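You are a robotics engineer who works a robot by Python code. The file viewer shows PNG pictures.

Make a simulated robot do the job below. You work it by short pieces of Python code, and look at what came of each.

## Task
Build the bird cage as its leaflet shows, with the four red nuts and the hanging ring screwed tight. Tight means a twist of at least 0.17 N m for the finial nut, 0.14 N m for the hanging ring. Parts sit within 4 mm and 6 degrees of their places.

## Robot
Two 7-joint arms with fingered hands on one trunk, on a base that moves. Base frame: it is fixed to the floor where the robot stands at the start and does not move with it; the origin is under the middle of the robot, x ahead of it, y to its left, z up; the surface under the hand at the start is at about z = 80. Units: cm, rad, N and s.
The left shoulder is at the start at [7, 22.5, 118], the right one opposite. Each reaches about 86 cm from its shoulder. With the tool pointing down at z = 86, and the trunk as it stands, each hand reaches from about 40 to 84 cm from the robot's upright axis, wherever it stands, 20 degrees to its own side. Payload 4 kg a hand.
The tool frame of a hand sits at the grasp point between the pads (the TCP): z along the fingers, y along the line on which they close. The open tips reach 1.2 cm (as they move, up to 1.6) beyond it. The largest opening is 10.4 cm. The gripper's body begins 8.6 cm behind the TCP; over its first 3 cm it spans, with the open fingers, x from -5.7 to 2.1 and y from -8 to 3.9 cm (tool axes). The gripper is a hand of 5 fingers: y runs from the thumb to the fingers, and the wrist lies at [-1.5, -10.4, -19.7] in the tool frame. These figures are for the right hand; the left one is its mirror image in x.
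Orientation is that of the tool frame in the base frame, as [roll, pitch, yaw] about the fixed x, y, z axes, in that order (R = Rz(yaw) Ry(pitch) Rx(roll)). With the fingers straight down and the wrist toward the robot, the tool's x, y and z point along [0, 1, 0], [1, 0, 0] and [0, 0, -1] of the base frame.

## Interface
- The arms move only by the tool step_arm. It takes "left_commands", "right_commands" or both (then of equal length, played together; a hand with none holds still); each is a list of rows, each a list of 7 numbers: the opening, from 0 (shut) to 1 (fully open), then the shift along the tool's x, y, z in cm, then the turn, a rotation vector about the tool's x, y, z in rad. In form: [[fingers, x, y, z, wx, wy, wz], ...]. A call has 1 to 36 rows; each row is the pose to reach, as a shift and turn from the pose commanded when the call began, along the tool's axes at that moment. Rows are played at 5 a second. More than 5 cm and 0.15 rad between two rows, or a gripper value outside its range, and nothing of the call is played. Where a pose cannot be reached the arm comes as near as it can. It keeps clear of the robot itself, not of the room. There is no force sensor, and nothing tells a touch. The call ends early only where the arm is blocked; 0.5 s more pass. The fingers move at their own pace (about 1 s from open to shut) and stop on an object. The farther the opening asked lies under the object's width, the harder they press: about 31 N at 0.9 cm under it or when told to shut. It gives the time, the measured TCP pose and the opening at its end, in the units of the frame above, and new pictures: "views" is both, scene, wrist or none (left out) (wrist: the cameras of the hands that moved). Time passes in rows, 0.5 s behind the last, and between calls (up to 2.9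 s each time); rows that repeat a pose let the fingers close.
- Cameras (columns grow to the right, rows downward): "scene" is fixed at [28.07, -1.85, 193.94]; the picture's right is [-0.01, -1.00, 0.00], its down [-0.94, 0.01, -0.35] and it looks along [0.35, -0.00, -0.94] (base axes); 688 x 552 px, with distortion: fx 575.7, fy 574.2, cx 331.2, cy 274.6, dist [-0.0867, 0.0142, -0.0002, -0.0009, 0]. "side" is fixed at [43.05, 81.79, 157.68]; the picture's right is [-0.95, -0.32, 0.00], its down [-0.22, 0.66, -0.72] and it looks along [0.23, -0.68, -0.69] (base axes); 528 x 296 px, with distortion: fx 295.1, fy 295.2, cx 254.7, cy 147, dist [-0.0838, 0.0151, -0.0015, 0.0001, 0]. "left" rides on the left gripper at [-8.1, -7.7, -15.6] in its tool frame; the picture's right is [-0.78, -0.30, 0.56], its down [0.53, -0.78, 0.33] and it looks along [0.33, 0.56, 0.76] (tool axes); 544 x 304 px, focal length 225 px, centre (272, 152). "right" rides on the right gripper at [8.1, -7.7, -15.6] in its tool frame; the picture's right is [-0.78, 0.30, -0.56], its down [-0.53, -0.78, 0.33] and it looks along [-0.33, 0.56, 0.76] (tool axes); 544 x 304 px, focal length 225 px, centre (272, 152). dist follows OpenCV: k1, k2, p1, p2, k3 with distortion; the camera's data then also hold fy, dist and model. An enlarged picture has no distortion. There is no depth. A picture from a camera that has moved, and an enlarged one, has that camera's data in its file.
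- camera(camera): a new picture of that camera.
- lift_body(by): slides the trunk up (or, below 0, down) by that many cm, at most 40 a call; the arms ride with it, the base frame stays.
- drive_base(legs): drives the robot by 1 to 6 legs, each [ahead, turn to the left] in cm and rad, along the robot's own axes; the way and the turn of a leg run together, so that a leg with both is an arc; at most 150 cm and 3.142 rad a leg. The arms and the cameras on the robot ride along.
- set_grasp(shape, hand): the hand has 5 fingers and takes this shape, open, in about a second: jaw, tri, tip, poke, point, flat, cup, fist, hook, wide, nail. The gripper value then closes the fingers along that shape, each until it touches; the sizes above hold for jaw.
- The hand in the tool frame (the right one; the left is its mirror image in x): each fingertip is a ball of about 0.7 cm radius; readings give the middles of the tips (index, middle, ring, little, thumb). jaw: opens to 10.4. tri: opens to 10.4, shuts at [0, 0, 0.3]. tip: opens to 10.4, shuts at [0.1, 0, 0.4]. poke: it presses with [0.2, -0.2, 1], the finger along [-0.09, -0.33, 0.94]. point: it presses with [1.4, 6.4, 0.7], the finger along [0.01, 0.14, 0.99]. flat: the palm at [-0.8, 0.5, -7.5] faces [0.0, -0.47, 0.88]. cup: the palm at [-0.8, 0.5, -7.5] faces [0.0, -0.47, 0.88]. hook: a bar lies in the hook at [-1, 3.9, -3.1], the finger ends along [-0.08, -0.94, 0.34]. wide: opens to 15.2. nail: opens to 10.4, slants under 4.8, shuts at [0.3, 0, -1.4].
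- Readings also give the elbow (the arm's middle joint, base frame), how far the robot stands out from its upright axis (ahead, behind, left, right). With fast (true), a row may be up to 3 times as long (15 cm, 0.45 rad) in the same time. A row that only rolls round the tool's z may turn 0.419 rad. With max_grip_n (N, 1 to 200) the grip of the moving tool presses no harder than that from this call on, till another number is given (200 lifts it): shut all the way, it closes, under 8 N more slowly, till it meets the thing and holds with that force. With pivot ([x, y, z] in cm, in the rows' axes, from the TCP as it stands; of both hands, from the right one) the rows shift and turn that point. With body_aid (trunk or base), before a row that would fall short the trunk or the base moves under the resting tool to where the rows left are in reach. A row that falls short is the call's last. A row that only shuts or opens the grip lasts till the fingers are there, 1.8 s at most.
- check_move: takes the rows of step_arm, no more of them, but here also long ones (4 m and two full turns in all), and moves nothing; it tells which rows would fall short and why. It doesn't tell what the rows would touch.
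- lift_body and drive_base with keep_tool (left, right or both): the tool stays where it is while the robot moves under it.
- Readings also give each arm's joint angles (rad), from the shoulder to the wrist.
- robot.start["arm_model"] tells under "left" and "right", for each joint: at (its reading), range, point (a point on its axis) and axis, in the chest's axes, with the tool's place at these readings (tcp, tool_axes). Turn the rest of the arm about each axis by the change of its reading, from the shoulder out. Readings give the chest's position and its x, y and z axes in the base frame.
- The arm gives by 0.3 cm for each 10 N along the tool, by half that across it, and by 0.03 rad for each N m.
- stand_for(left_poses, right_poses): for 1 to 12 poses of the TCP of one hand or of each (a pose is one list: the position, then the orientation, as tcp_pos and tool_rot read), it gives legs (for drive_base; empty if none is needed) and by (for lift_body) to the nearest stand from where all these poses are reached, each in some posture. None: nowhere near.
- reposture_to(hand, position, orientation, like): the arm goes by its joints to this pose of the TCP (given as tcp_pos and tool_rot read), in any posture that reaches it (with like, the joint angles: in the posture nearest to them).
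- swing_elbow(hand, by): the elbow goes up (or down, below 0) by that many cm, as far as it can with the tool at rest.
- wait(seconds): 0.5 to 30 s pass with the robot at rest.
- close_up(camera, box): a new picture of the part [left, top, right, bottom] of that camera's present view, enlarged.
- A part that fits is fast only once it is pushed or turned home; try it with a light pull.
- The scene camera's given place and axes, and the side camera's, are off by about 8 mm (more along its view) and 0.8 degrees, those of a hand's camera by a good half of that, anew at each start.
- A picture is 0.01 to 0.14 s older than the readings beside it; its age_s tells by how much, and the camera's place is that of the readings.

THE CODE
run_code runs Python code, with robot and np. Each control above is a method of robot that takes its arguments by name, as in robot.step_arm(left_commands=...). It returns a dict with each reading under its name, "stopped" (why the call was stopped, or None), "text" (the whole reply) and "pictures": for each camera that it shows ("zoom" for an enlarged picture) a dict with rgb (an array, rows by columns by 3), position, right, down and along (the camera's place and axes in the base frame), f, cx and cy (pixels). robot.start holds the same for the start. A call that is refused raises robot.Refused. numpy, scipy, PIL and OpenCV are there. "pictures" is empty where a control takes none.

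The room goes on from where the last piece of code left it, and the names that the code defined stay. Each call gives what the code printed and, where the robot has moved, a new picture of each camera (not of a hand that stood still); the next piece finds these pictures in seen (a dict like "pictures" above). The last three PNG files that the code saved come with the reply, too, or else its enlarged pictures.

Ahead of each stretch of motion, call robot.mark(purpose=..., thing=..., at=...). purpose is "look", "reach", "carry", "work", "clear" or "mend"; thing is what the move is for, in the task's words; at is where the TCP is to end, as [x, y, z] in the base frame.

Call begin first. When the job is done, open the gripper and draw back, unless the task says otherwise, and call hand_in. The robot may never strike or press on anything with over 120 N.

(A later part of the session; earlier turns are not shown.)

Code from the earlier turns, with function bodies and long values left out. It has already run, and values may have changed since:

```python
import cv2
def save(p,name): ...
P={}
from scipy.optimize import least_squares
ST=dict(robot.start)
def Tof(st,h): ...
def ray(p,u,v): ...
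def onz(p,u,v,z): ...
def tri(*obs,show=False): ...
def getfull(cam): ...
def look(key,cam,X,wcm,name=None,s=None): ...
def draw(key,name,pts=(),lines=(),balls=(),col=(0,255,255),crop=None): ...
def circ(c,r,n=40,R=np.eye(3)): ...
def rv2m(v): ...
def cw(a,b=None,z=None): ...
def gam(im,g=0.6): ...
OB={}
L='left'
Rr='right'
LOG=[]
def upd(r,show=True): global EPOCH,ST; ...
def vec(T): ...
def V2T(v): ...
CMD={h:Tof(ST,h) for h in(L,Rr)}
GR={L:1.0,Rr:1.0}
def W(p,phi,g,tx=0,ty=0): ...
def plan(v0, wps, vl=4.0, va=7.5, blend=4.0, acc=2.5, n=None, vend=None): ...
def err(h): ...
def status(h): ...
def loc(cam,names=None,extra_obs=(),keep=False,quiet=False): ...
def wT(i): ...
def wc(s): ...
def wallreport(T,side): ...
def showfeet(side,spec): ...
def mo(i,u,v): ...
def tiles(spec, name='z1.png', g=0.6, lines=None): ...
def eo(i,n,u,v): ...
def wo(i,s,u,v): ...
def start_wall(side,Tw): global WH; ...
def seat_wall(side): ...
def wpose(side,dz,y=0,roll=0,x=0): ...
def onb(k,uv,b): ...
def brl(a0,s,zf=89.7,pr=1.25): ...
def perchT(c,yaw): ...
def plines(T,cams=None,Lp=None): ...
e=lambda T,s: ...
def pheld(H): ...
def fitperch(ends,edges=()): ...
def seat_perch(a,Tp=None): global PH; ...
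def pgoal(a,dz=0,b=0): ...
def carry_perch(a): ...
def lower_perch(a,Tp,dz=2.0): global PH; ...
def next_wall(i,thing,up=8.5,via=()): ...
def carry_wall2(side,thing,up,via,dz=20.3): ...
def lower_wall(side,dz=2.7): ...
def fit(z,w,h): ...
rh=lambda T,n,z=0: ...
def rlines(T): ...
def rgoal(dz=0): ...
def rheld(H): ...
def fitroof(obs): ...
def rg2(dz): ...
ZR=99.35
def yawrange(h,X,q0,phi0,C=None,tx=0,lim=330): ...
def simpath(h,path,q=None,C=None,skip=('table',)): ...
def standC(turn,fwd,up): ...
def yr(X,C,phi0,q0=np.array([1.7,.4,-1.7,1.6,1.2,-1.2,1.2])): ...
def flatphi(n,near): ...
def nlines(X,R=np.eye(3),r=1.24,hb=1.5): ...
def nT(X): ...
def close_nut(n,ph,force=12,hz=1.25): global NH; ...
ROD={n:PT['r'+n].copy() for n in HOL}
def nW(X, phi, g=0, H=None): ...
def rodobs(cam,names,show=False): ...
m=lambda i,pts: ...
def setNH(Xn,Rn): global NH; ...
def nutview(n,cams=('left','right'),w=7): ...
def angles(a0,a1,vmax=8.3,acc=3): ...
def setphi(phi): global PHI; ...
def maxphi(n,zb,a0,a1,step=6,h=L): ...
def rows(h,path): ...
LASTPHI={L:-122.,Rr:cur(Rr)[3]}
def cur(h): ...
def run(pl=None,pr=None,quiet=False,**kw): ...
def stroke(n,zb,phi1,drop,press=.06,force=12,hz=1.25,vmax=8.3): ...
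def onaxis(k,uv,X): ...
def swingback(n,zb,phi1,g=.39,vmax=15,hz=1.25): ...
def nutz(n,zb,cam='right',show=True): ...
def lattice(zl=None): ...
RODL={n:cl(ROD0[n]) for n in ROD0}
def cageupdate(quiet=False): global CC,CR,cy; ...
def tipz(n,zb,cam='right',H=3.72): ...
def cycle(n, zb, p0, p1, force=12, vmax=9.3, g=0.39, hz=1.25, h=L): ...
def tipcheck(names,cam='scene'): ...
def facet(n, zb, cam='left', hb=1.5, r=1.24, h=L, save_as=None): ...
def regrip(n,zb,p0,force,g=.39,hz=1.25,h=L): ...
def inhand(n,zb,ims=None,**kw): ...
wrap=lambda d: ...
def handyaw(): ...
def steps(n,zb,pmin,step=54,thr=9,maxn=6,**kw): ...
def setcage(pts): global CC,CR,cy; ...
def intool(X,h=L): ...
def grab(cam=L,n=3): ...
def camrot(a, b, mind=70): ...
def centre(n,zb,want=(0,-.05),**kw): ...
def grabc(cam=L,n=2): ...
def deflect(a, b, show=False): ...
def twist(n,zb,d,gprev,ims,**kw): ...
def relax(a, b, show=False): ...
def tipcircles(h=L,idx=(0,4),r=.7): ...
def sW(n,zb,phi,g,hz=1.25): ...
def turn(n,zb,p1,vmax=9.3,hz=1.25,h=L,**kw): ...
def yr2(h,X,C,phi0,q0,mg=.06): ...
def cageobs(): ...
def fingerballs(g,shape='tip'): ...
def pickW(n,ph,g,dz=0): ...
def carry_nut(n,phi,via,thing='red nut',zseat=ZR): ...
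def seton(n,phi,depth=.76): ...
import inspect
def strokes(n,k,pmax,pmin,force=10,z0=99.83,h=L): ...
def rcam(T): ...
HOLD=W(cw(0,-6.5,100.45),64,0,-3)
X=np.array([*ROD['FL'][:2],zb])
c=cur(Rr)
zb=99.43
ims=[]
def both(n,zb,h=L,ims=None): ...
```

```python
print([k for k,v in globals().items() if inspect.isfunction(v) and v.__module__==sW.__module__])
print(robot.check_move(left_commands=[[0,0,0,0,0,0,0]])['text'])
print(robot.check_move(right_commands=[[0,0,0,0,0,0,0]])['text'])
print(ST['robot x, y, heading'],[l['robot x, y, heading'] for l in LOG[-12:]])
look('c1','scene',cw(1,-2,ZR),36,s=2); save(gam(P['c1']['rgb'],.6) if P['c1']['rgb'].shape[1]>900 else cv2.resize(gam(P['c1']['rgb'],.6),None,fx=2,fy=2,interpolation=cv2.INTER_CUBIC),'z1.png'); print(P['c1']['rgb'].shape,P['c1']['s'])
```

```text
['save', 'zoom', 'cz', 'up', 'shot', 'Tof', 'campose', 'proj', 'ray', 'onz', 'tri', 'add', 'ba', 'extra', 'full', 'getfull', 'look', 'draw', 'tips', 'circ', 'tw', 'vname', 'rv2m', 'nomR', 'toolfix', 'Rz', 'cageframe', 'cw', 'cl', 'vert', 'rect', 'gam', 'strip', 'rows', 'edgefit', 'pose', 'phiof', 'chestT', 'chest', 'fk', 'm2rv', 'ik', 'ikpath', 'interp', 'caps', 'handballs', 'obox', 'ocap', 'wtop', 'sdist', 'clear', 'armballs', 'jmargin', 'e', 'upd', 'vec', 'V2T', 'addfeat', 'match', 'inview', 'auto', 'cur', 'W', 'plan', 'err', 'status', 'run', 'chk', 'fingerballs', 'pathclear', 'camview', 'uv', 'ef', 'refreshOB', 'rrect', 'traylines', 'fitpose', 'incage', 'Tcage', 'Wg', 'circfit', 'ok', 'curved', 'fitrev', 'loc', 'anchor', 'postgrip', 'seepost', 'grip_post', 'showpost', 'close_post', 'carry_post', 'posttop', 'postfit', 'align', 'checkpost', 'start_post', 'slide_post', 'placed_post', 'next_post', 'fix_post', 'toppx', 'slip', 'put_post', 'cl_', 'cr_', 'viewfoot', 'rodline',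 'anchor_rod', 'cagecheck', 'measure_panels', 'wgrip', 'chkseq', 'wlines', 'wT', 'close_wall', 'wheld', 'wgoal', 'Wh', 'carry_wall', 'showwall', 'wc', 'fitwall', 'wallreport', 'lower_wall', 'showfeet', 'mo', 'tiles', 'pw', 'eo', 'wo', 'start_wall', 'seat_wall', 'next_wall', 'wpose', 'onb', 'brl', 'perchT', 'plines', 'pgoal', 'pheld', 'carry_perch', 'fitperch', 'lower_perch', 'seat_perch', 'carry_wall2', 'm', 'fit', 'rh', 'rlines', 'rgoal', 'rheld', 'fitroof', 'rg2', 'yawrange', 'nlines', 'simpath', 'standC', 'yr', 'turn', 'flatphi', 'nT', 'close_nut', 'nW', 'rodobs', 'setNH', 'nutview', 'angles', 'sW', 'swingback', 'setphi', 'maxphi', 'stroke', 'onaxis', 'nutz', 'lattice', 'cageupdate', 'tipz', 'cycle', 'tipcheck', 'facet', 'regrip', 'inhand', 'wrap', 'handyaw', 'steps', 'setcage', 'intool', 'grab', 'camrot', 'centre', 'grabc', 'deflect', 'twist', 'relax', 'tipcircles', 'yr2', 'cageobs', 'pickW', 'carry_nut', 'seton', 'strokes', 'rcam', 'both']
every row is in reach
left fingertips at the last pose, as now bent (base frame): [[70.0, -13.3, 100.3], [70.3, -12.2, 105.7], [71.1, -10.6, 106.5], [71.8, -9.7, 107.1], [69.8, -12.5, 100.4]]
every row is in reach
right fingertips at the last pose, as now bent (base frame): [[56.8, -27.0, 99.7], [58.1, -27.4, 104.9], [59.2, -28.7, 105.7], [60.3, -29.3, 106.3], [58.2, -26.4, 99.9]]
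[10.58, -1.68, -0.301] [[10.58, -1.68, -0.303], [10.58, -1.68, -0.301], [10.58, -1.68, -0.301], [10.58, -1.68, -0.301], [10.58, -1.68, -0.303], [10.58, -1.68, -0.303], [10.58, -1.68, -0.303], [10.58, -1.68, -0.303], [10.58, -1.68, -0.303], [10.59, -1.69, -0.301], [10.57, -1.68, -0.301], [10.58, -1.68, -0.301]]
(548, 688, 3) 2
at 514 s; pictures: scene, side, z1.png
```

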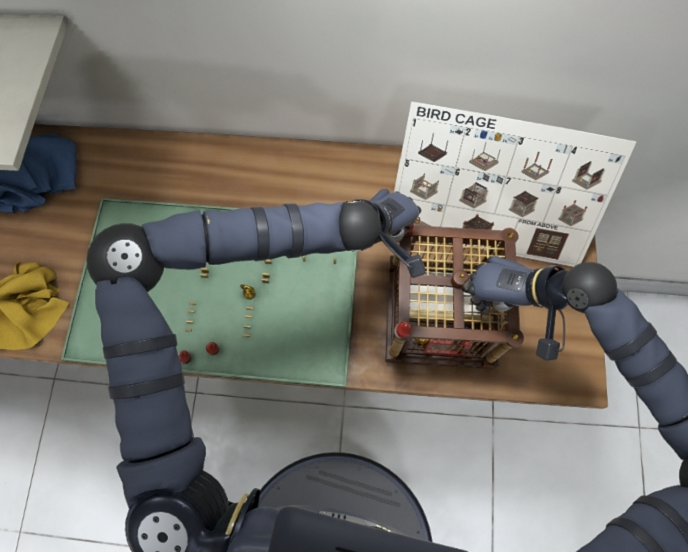

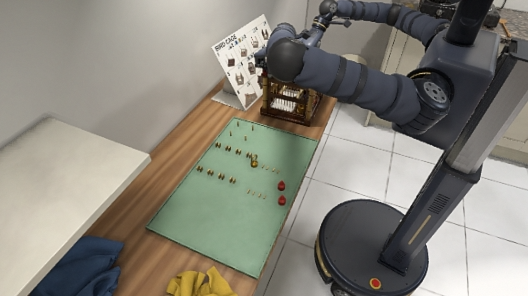

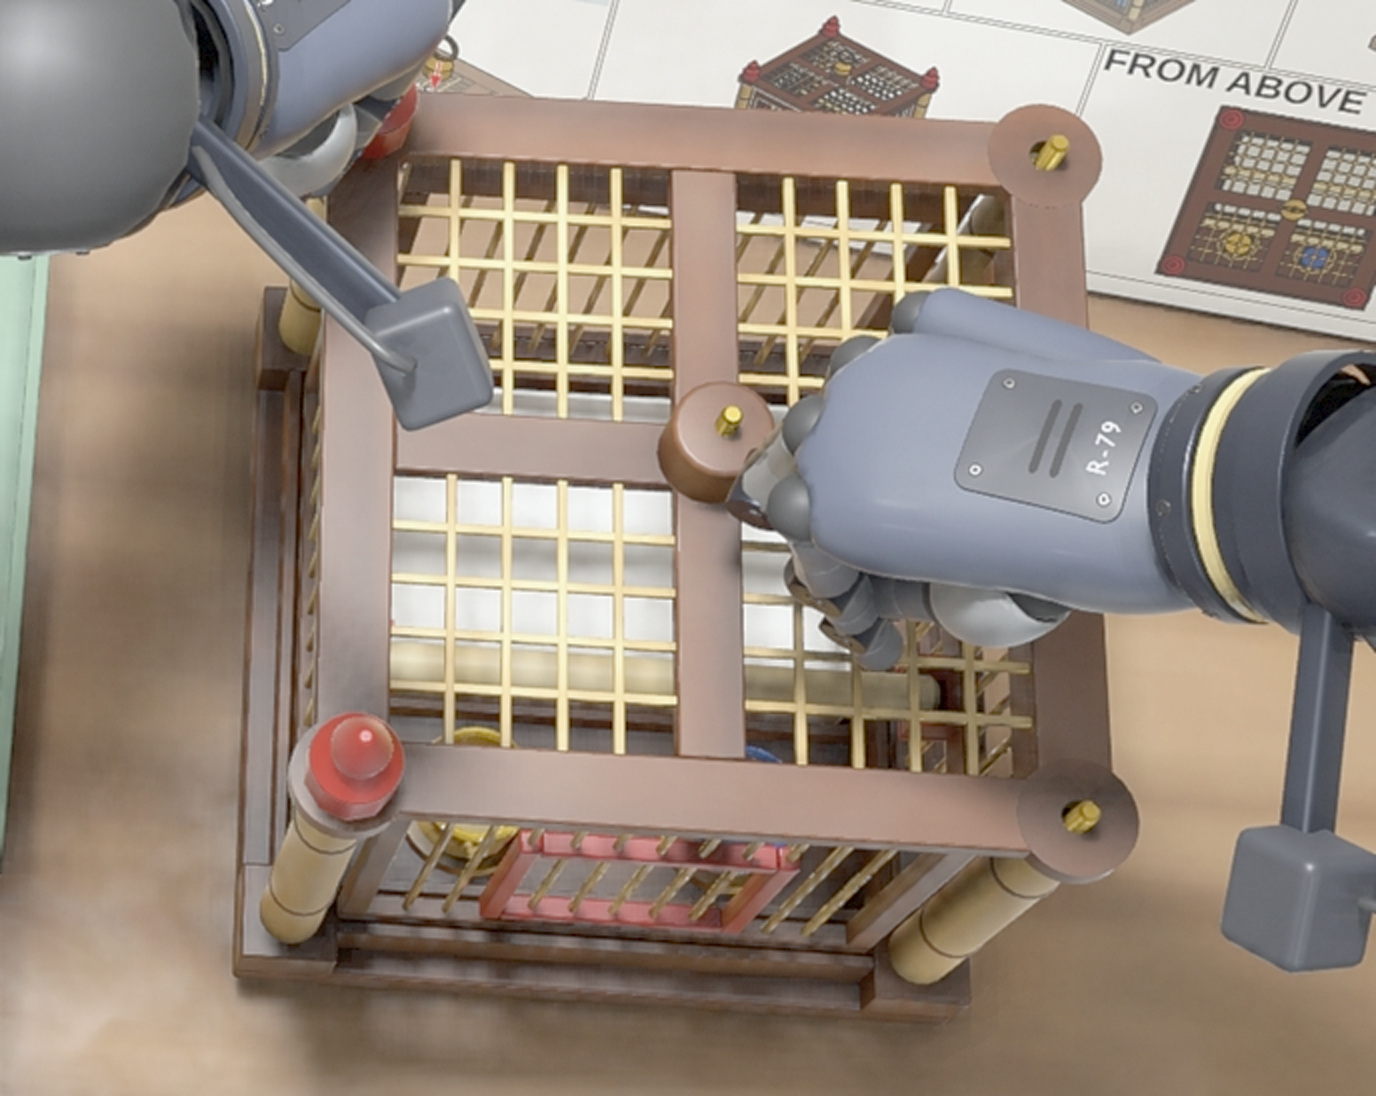

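```python
def synccmd(h,n=24):
    rs=np.random.RandomState(1); obs=[]
    for k in range(n):
        d=rs.uniform(-1.5,1.5,3); w=rs.uniform(-.25,.25,3); w[2]=rs.uniform(-.5,.5)
        t=robot.check_move(**{h+'_commands':[[float(GR[h]),*map(float,d),*map(float,w)]]})['text']
        if not t.startswith('every row'): continue
        F=np.array(eval(t.split('(base frame): ')[1].split('\n')[0])); D=np.eye(4); D[:3,:3]=rv2m(w); D[:3,3]=d; obs.append((D,F))
    T0=Tof(ST,h); f0=np.array(ST[h+'_fingertips'])
    def mk(x): T=T0.copy(); T[:3,:3]=rv2m(x[3:6])@T0[:3,:3]; T[:3,3]+=x[:3]; return T
    def res(x):
        T=mk(x); f=f0+x[6:].reshape(5,3); return np.r_[np.concatenate([((T@D@np.c_[f,np.ones(5)].T).T[:,:3]-F).ravel() for D,F in obs])/.03,x[6:]/.3]
    s=least_squares(res,np.zeros(21)); T=mk(s.x); print(h,len(obs),'rms',round(np.sqrt(np.mean(s.fun**2))*.03,3),'cmd',vec(T).round(2),'was',vec(CMD[h]).round(2),'meas',vec(T0).round(2)); return T
TL=synccmd(L,40); TR=synccmd(Rr,40)
pts={'FR':(1057,146),'NR':(1087,812),'C':(731,414)}
Xs={n:onz('c1',np.array(uv)/2,ROD[n][2]) for n,uv in pts.items()}; print(Xs)
setcage(Xs); cageupdate(); cageupdate(); print(ROD)
```

```text
left 40 rms 0.027 cmd [ 69.96 -12.96 100.68 -41.82  -0.19  -0.03] was [ 70.02 -12.97 100.68 -40.     0.     0.  ] meas [ 69.86 -12.86 100.63 -41.81  -0.32  -0.11]
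right 40 rms 0.029 cmd [ 57.4  -26.63  99.74  64.25  -3.16   0.32] was [ 57.52 -26.81  99.2   64.    -3.     0.  ] meas [ 57.44 -26.6  100.12  64.13  -3.3    0.29]
Traceback (most recent call last):
  File "code220", line 15, in <module>
    Xs={n:onz('c1',np.array(uv)/2,ROD[n][2]) for n,uv in pts.items()}; print(Xs)
          ~~~^^^^^^^^^^^^^^^^^^^^^^^^^^^^^^^
TypeError: onz() missing 1 required positional argument: 'z'
at 514 s; pictures: scene, side
```

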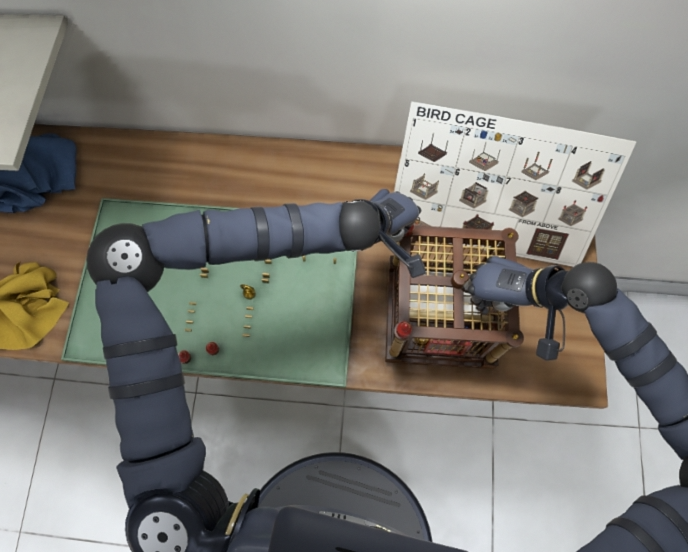

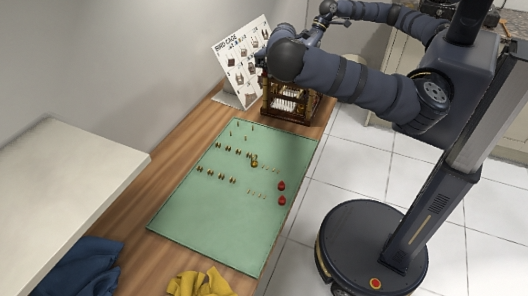

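```python
CMD[L]=TL; CMD[Rr]=TR; LASTPHI[L]=-41.8; LASTPHI[Rr]=64.2
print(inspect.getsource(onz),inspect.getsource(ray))
Xs={n:onz('c1',uv[0]/2,uv[1]/2,ROD[n][2]) for n,uv in pts.items()}; print(Xs)
setcage(Xs); cageupdate(); cageupdate(); print(ROD); cageobs()
print(ST['left_fingertips'], np.linalg.inv(CMD[L])@[*ROD['FL'],1], np.linalg.inv(CMD[Rr])@[*ROD['C'],1])
print({k:v for k,v in OB.items() if 'leaf' in k})
```

```text
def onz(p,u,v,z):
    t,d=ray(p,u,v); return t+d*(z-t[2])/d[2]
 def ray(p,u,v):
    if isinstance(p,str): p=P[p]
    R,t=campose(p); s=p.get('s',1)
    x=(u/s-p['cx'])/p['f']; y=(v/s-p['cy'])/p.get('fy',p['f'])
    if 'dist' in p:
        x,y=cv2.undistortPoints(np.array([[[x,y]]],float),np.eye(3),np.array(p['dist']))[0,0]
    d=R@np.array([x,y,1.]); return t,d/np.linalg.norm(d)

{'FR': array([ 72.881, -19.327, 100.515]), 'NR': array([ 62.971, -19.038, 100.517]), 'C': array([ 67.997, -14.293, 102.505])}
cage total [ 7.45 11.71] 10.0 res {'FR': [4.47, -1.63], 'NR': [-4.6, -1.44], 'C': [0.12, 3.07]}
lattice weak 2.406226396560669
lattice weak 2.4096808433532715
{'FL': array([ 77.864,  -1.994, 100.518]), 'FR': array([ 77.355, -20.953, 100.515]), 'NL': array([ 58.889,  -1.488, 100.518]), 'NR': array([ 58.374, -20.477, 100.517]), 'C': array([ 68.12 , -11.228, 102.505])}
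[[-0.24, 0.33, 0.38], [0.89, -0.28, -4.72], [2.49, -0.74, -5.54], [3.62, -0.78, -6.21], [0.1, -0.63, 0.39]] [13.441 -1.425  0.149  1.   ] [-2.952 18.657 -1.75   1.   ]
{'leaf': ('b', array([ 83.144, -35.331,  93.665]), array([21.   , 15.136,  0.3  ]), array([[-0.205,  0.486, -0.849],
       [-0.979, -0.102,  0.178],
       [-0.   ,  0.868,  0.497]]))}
at 514 s; pictures: 3154_zoom.png, 3155_zoom.png
```

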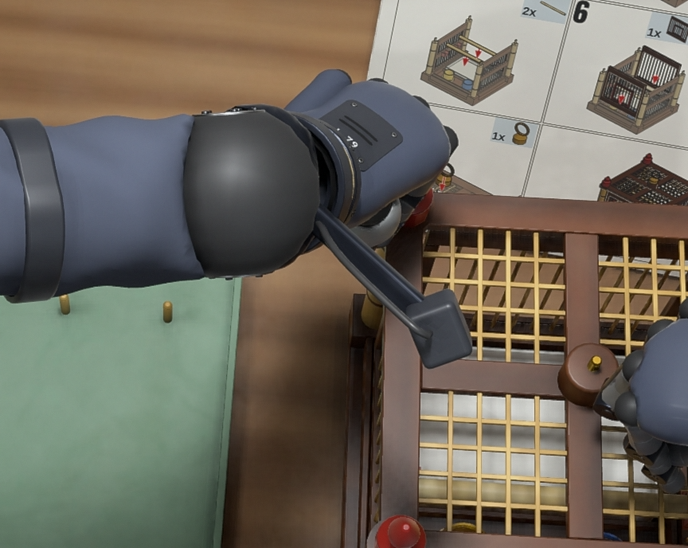

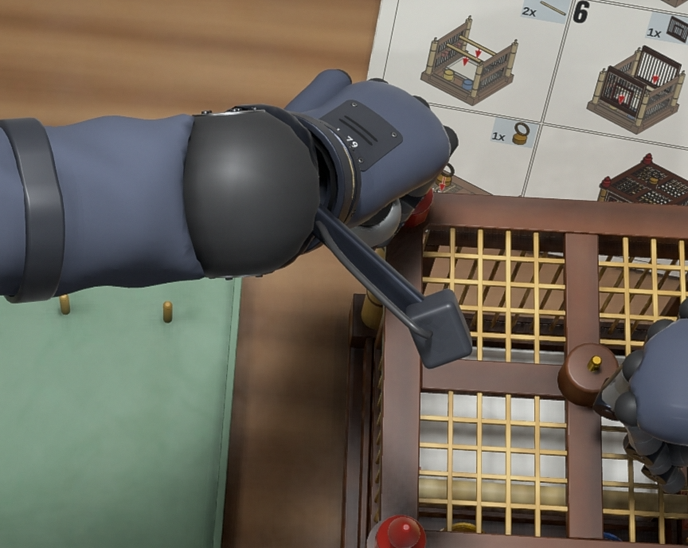

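```python
pf=getfull('scene')
Xs={n:onz(pf,*uv,ROD[n][2]) for n,uv in {'FR':(512.5,233.5),'NR':(517.5,337),'C':(461,276)}.items()}; print(Xs)
setcage(Xs); cageupdate(); cageupdate(); print(ROD); cageobs()
print(np.linalg.inv(CMD[L])@[*ROD['FL'],1], np.linalg.inv(CMD[Rr])@[*ROD['C'],1])
tiles([('scene',ROD[n],8) for n in('FR','NR','C','NL')],lines=[circ(ROD[n],.3,16) for n in ROD]+[circ([*ROD[n][:2],ZR],1.55,30) for n in ROD])
```

```text
{'FR': array([ 70.613, -33.921, 100.515]), 'NR': array([ 51.493, -32.494, 100.517]), 'C': array([ 61.828, -23.376, 102.505])}
cage total [ 1.12 -0.69] 7.14 res {'FR': [-0.08, 0.12], 'NR': [0.11, 0.12], 'C': [-0.03, -0.25]}
cage step [0.19 0.03 0.12] total [ 1.32 -0.65] 7.26 score 15.5
cage step [ 0.   -0.01  0.02] total [ 1.32 -0.66] 7.28 score 15.3
{'FL': array([ 72.161, -14.833, 100.518]), 'FR': array([ 70.751, -33.746, 100.515]), 'NL': array([ 53.231, -13.425, 100.518]), 'NR': array([ 51.814, -32.368, 100.517]), 'C': array([ 61.989, -23.593, 102.505])}
[0.07  2.886 0.171 1.   ] [-2.803  4.877 -2.511  1.   ]
at 514 s; pictures: z1.png
```

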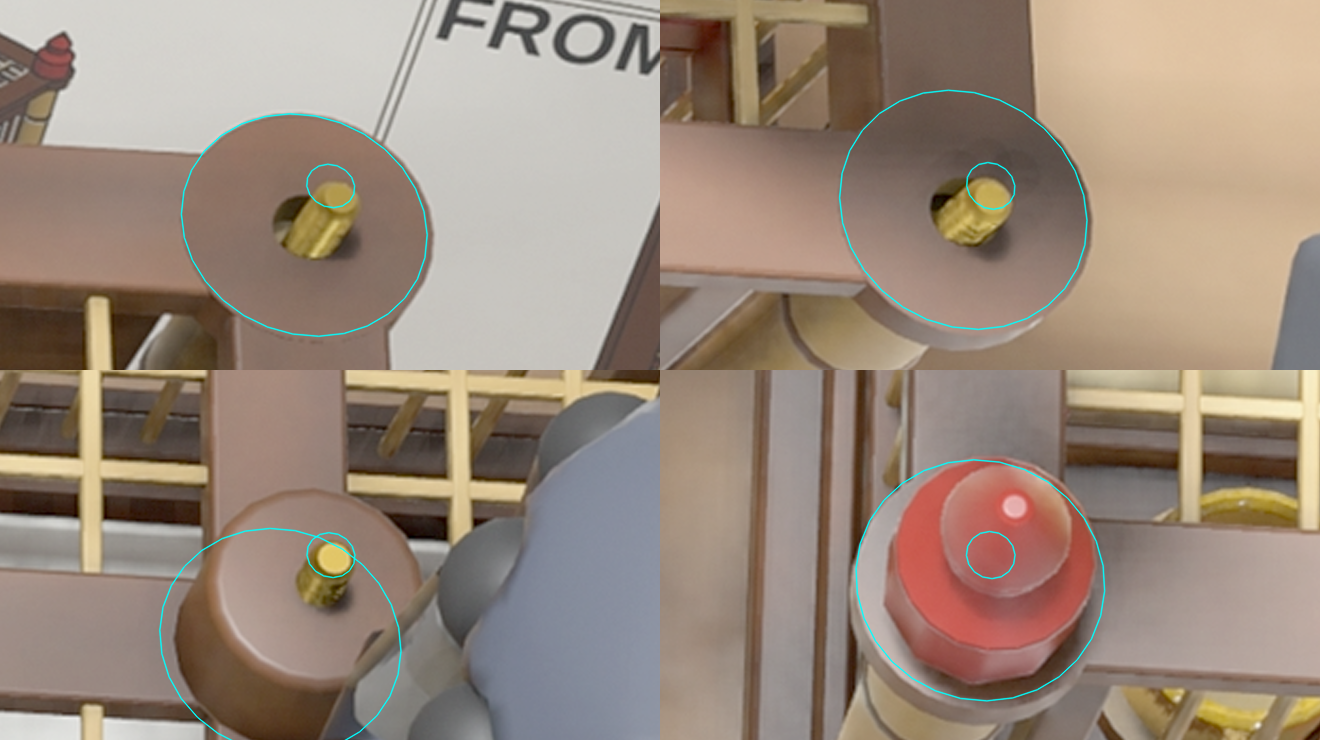

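```python
class Stop(Exception): pass
def run(pl=None,pr=None,quiet=False,**kw):
    ps={h:np.array(p) for h,p in((L,pl),(Rr,pr)) if p is not None}; N=max(len(p) for p in ps.values())
    for h in ps: ps[h]=np.vstack([ps[h]]+[ps[h][-1:]]*(N-len(ps[h])))
    for i in range(0,N,36):
        r=upd(robot.step_arm(**{h+'_commands':rows(h,p[i:i+36]) for h,p in ps.items()},**kw))
        for h,p in ps.items(): v=p[i:i+36][-1]; CMD[h]=V2T(v); GR[h]=v[6]; LASTPHI[h]=v[3]
        if r.get('stopped'): print(r['text']); raise Stop(r['stopped'])
    if not quiet:
        for h in ps: status(h)
    return r
def ok2(pL,pR):
    n=max(len(pL),len(pR)); ex=lambda p:np.vstack([p]+[p[-1:]]*(n-len(p)))
    t=robot.check_move(left_commands=rows(L,ex(pL)),right_commands=rows(Rr,ex(pR)))['text'].split('\n')[0]
    if not t.startswith('every row'): print(t)
    return t.startswith('every row')
cl_,cr0=cur(L),cur(Rr)
a=cl_.copy(); a[2]=104.7; a[:2]-=.3*np.array([np.cos(np.radians(-42)),np.sin(np.radians(-42))])
b=sW('FL',103.5,-35,.39)
pL=plan(cl_,[a,b],vl=1.6,blend=1.0)
a=cr0.copy(); a[2]=104.4; a[6]=.25
b=W([*ROD['C'][:2],104.2],45,.46)
pR=plan(cr0,[a,b],vl=2,va=6,blend=1.5,n=len(pL)); pR[0,6]=0
print(pL.round(2)); print(pR.round(2)); print(ok2(pL,pR))
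```

```text
[[ 69.94 -12.94 101.16 -41.82  -0.19  -0.03   0.  ]
 [ 69.88 -12.88 102.25 -41.82  -0.19  -0.03   0.  ]
 [ 69.79 -12.81 103.75 -41.82  -0.19  -0.03   0.  ]
 [ 70.48 -13.37 104.71 -39.81  -0.13  -0.02   0.12]
 [ 71.43 -14.16 104.73 -37.23  -0.06  -0.01   0.26]
 [ 72.02 -14.65 104.75 -35.63  -0.02  -0.     0.35]
 [ 72.26 -14.84 104.75 -35.     0.     0.     0.39]]
[[ 57.4  -26.63 100.48  64.25  -3.16   0.32   0.  ]
 [ 57.4  -26.63 102.14  64.25  -3.16   0.32   0.13]
 [ 57.89 -26.3  104.22  62.17  -2.82   0.28   0.26]
 [ 59.52 -25.23 104.31  55.37  -1.7    0.17   0.35]
 [ 60.84 -24.35 104.25  49.82  -0.79   0.08   0.41]
 [ 61.66 -23.81 104.21  46.36  -0.22   0.02   0.45]
 [ 61.99 -23.59 104.2   45.     0.     0.     0.46]]
True
at 514 s; pictures: scene, side
```

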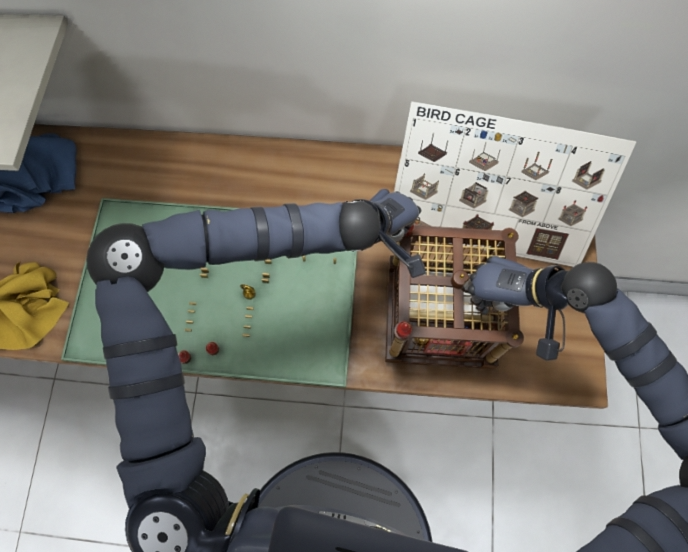

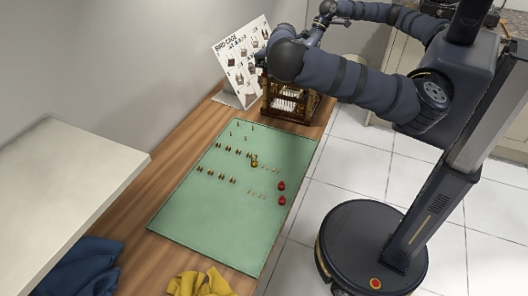

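```python
pL=np.vstack([pL[:3],[[69.8,-12.82,104.9,-41.8,-.19,-.03,0]],pL[3:]+[0,0,.2,0,0,0,0]])
pR[1,6]=0; pR[2,6]=.15; pR=np.vstack([pR[:2],[[57.4,-26.63,103.7,64.25,-3.16,.32,0]],pR[2:]])
robot.mark(purpose='mend',thing='bird cage',at=[float(ROD['C'][0]),float(ROD['C'][1]),100.8])
if ok2(pL,pR):
    run(pL,pR,max_grip_n=10); cageupdate(); print(ST['right_fingertips'],ST['left_fingertips'])
    Xk=ROD['C']-[0,0,1.13]; X=np.array([*ROD['FL'][:2],99.45])
    tiles([('right',Xk,9),('left',Xk,9),('right',X+[0,0,1.5],7),('left',X+[0,0,1],7)],lines=[circ(Xk,1.4,40),circ(ROD['C'],.25,16)]+nlines(X)+[circ([*X[:2],ZR],1.55,40)])
```

```text
left t=516.5 tcp [ 72.34 -15.03 104.85 -35.05   0.26  -0.  ] err [ 0.08 -0.19 -0.1   0.15  0.22 -0.05] open 3.56 elbow [54.74, 21.66, 129.62] q [1.984, 0.447, -1.951, 1.564, 1.449, -0.939, 0.908] chest z 117.88
right t=516.5 tcp [ 62.01 -23.6  104.05  44.87  -0.02   0.34] err [ 0.02 -0.01 -0.15  0.26  0.23 -0.13] open 4.42 elbow [31.48, -51.13, 119.02] q [1.593, 0.654, -1.417, 1.681, 1.646, -1.091, -0.056] chest z 117.88
cage step [ 0.   -0.01  0.  ] total [ 1.32 -0.67] 7.28 score 12.1
[[-0.07, 3.01, 0.41], [-0.86, -0.34, -4.72], [-2.56, -0.7, -5.44], [-3.57, -0.85, -6.2], [-0.01, -3.11, 0.3]] [[0.0, 2.67, 0.42], [0.82, -0.49, -4.7], [2.45, -0.65, -5.54], [3.67, -0.77, -6.2], [-0.07, -2.74, 0.31]]
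at 516 s; pictures: scene, right, left, side, z1.png
```

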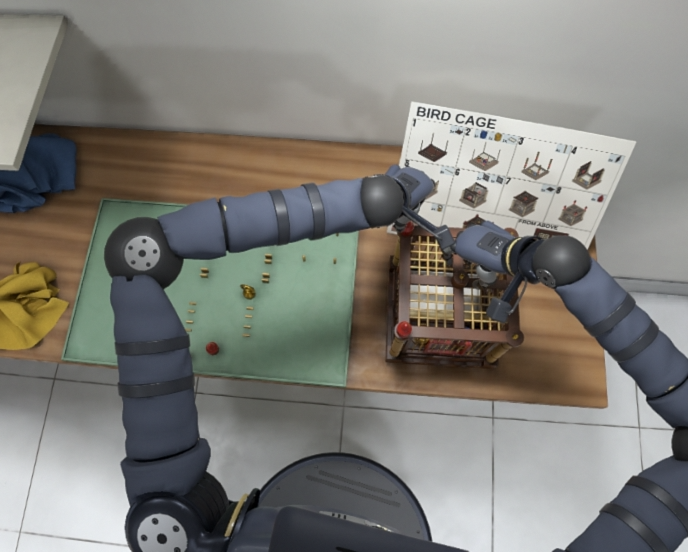

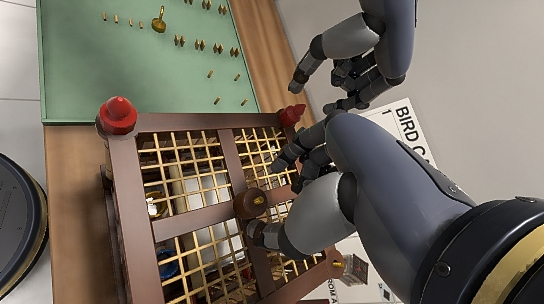

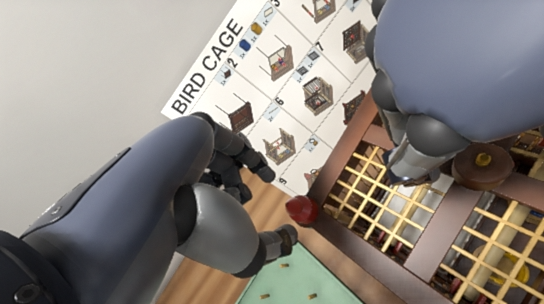

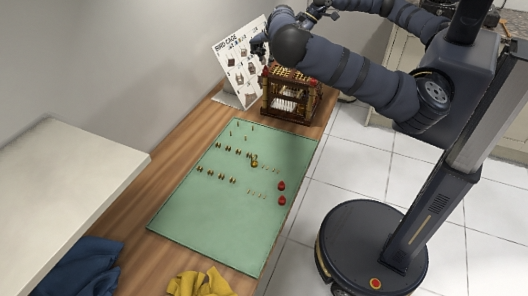

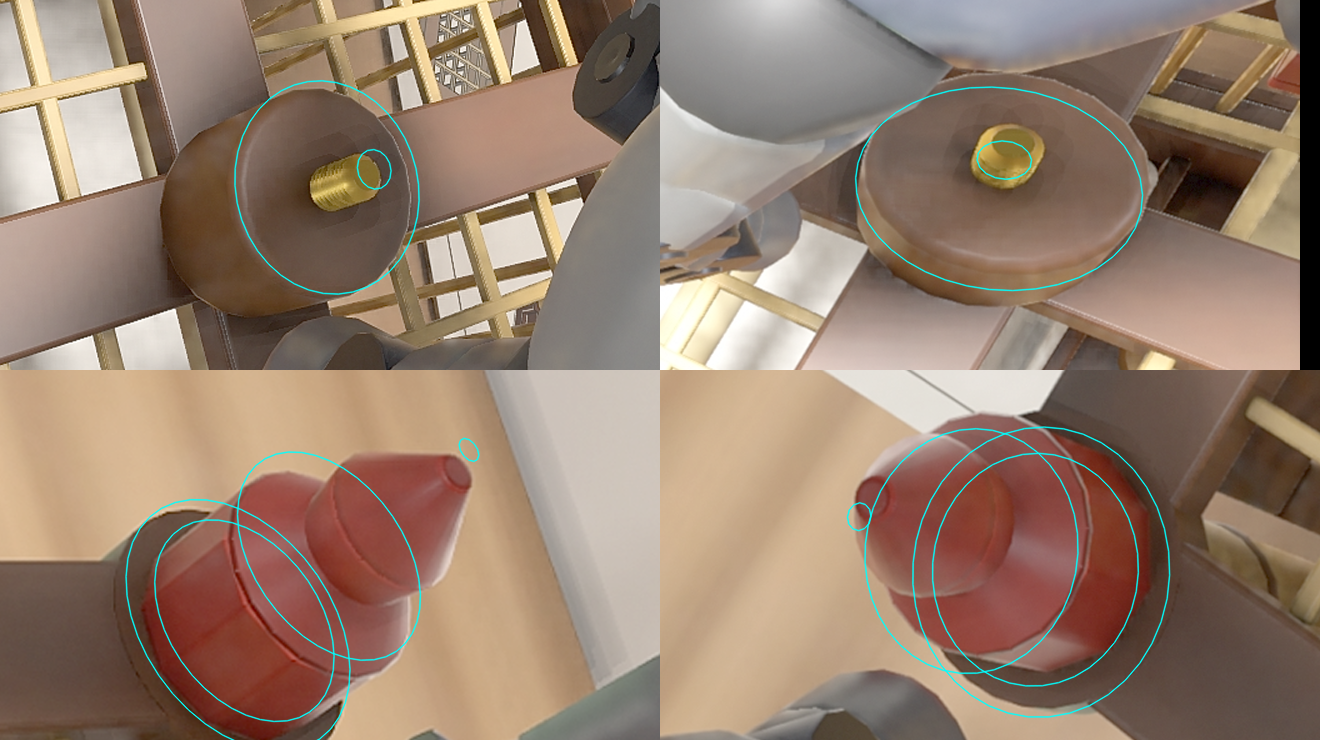

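```python
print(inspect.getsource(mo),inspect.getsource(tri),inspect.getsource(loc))
def tp(i,u,v): o=P['f%d'%i]['off']; return ('f%d'%i,u+o[0],v+o[1])
print('stud',tri([tp(0,368,172),tp(1,1010,142)]),ROD['C'])
print('FL tip',tri([tp(2,456,470),tp(3,873,494)]),ROD['FL'])
for o,z in((tp(0,368,172),102.505),(tp(1,1010,142),102.505),(tp(2,456,470),103.17),(tp(3,873,494),103.17)): print(onz(*o,z))
```

```text
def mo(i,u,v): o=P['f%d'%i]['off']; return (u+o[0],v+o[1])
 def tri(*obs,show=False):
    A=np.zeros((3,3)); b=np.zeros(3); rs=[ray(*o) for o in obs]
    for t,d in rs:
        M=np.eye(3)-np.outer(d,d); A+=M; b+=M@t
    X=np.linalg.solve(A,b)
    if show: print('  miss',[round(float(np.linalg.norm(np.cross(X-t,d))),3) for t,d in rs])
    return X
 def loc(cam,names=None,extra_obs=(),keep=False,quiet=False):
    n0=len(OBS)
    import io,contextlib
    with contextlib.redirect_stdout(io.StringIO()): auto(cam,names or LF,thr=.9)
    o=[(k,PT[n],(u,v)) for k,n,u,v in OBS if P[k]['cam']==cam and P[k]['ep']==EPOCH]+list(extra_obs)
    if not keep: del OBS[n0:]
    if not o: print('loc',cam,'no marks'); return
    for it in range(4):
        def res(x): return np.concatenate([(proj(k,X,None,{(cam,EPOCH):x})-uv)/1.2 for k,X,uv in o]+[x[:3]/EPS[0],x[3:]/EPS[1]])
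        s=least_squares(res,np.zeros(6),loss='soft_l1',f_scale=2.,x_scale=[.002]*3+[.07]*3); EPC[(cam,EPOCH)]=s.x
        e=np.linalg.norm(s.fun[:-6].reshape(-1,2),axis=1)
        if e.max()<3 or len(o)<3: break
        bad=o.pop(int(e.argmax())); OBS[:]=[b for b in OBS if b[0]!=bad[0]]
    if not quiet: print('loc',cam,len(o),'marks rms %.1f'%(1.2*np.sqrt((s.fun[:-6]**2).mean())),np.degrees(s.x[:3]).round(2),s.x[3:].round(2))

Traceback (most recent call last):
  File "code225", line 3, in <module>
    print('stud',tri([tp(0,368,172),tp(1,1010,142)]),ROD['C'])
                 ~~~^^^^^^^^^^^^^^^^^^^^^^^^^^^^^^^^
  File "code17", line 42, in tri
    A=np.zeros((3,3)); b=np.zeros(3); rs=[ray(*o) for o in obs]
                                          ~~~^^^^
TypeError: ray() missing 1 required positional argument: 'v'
at 516 s; pictures: none, as the robot has not moved
```

```python
print('stud',tri(tp(0,368,172),tp(1,1010,142),show=True),ROD['C'])
print('FL tip',tri(tp(2,456,470),tp(3,873,494),show=True),ROD['FL'])
for o,z in((tp(0,368,172),102.505),(tp(1,1010,142),102.505),(tp(2,456,470),103.17),(tp(3,873,494),103.17)): print(onz(*o,z))
loc('right'); loc('left')
print('stud',tri(tp(0,368,172),tp(1,1010,142),show=True),ROD['C'])
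print('FL tip',tri(tp(2,456,470),tp(3,873,494),show=True),ROD['FL'])
tiles([('scene',ROD['FL']+[0,0,1],8),('side',ROD['FL']+[0,0,1],8)],lines=nlines(np.array([*ROD['FL'][:2],99.45])),name='z2.png')
```

```text
miss [0.13, 0.13]
stud [ 61.955 -23.714 102.526] [ 61.989 -23.601 102.505]
  miss [0.086, 0.086]
FL tip [ 72.269 -14.977 102.88 ] [ 72.161 -14.841 100.518]
[ 61.886 -23.604 102.505]
[ 62.012 -23.846 102.505]
[ 71.846 -15.051 103.17 ]
[ 72.141 -15.093 103.17 ]
loc right 1 marks rms 0.2 [-0.   -0.2   0.09] [0.08 0.03 0.06]
loc left 5 marks rms 0.8 [0.05 0.04 0.06] [ 0.    0.1  -0.04]
  miss [0.05, 0.05]
stud [ 61.987 -23.594 102.711] [ 61.989 -23.601 102.505]
  miss [0.017, 0.017]
FL tip [ 72.032 -14.977 103.264] [ 72.161 -14.841 100.518]
at 516 s; pictures: z2.png
```

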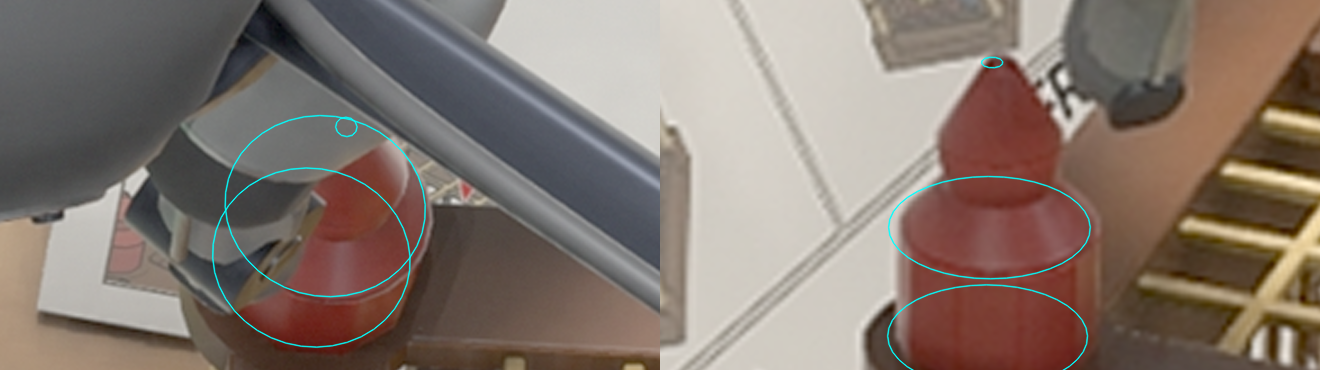

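```python
RODL0={n:np.array(v,float).copy() for n,v in RODL.items()}
for n,d in dict(FL=(-.1,-.1),FR=(-.13,-.07),NR=(-.09,-.03)).items(): RODL[n]=RODL0[n]+[*d,0]; ROD[n]=cw(*RODL[n])
zb=99.44
KN=W([*(ROD['C'][:2]+.06*np.array([np.cos(np.radians(45)),np.sin(np.radians(45))])),100.72],45,.46)
pL=plan(cur(L),[sW('FL',zb,-35,.39)],vl=1.6); pR=plan(cur(Rr),[KN],vl=1.6,n=len(pL))
robot.mark(purpose='reach',thing='bird cage',at=list(map(float,KN[:3])))
if ok2(pL,pR):
    run(pL,pR,quiet=True); v=KN.copy(); v[6]=0; run(pr=[v],max_grip_n=200); print(ST['right_fingertips']); cageupdate()
    X=np.array([*ROD['FL'][:2],zb]); Xk=ROD['C']-[0,0,1.13]
    tiles([('right',Xk,9),('left',Xk,9),('right',X+[0,0,1.5],7),('left',X+[0,0,1],7)],lines=[circ(Xk,1.4,40),circ(ROD['C'],.25,16)]+nlines(X)+[circ([*X[:2],ZR],1.55,40)])
    both('FL',zb)
```

```text
right t=519.8 tcp [ 61.95 -23.22 101.43  44.93  -0.32   0.23] err [-0.08  0.34  0.71  0.39 -0.06 -0.07] open 1.09 elbow [31.7, -51.1, 117.25] q [1.538, 0.658, -1.435, 1.696, 1.597, -1.038, -0.056] chest z 117.96
[[0.11, 1.25, 0.53], [-0.93, -0.29, -4.57], [-2.56, -0.7, -5.44], [-3.57, -0.85, -6.2], [0.09, -2.02, 0.43]]
cage step [ 0.09 -0.32 -0.48] total [ 1.41 -0.99] 6.8 score 9.2
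phi -35 own (np.float64(17.7), np.float64(0.08), [-0.08, 0.03]) other (np.float64(28.6), np.float64(0.31), [0.05, 0.17]) inhand 16.7 27.6 err [-0.22  0.16  0.02  0.11 -0.04  0.06] [[0.0, 2.67], [-0.03, -2.87]]
at 522 s; pictures: scene, right, left, side, z1.png
```

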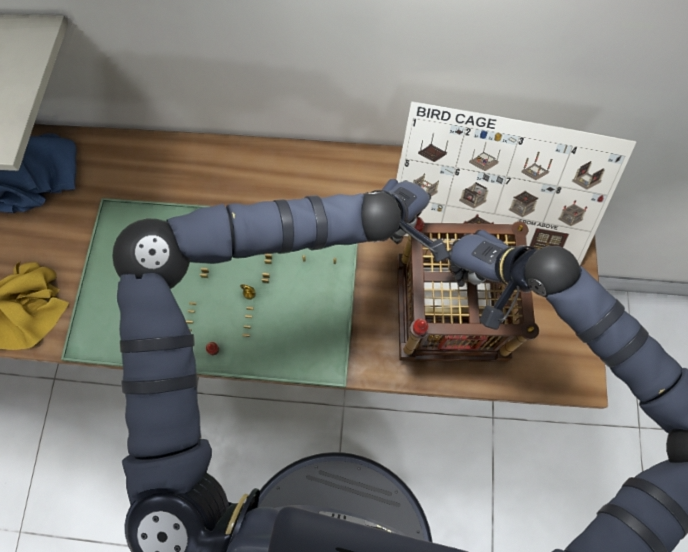

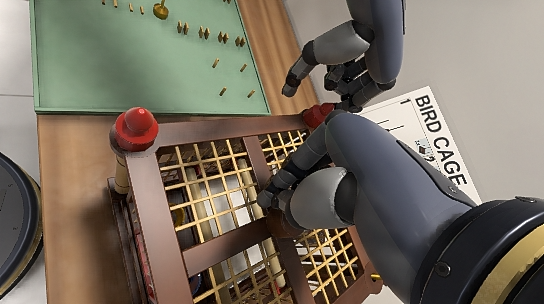

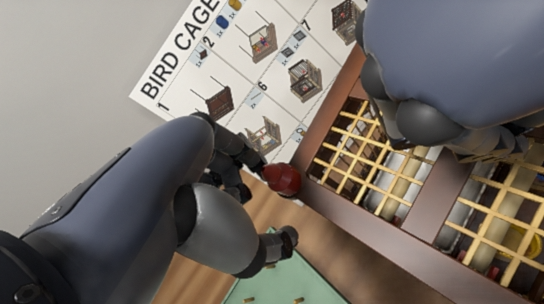

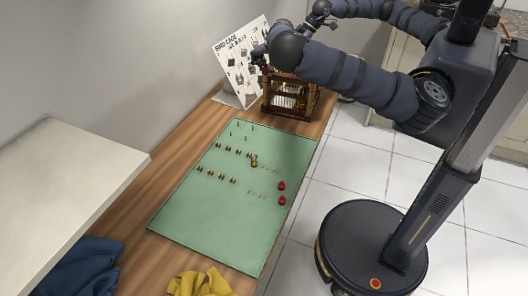

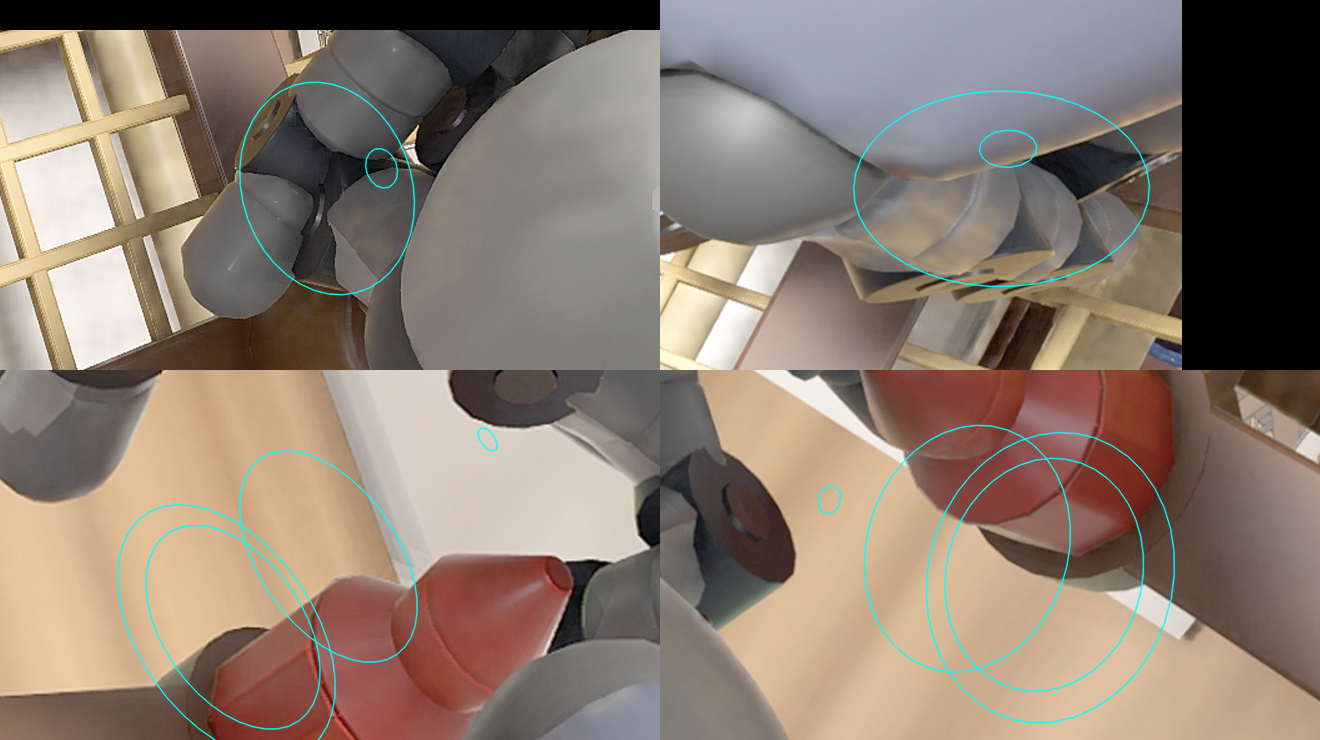

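```python
pf=getfull('scene')
Xs={n:onz(pf,*uv,z) for n,(uv,z) in {'FR':((522,228),100.515),'NR':((534,331),100.515),'NL':((422,324),103.13)}.items()}; print(Xs)
setcage(Xs); cageupdate(); cageupdate(); cageobs()
ln=[circ(ROD[n],.3,16) for n in ROD]+[circ([*ROD[n][:2],ZR],1.55,30) for n in ROD]+[[cw(x,y,80.5) for x,y in((-11.1,-11.1),(-11.1,11.1),(11.1,11.1),(11.1,-11.1),(-11.1,-11.1))]]
look('c2','scene',cw(0,0,93),42,s=2); P['c2']['rgb']=gam(P['c2']['rgb'],.6); save(draw('c2',None,lines=ln),'z1.png')
look('c3','side',cw(0,0,90),48,s=2.5); P['c3']['rgb']=gam(P['c3']['rgb'],.6); save(draw('c3',None,lines=ln),'z2.png')
```

```text
{'FR': array([ 71.692, -35.801, 100.515]), 'NR': array([ 52.488, -35.452, 100.515]), 'NL': array([ 53.273, -16.076, 103.13 ])}
cage total [ 1.8  -3.07] 9.93 res {'FR': [-0.12, -0.01], 'NR': [0.14, 0.18], 'NL': [-0.02, -0.18]}
cage step [ 0.34 -0.   -0.27] total [ 2.15 -3.07] 9.66 score 7.8
cage step [ 0.   -0.    0.02] total [ 2.15 -3.08] 9.68 score 7.9
at 522 s; pictures: z1.png, z2.png
```

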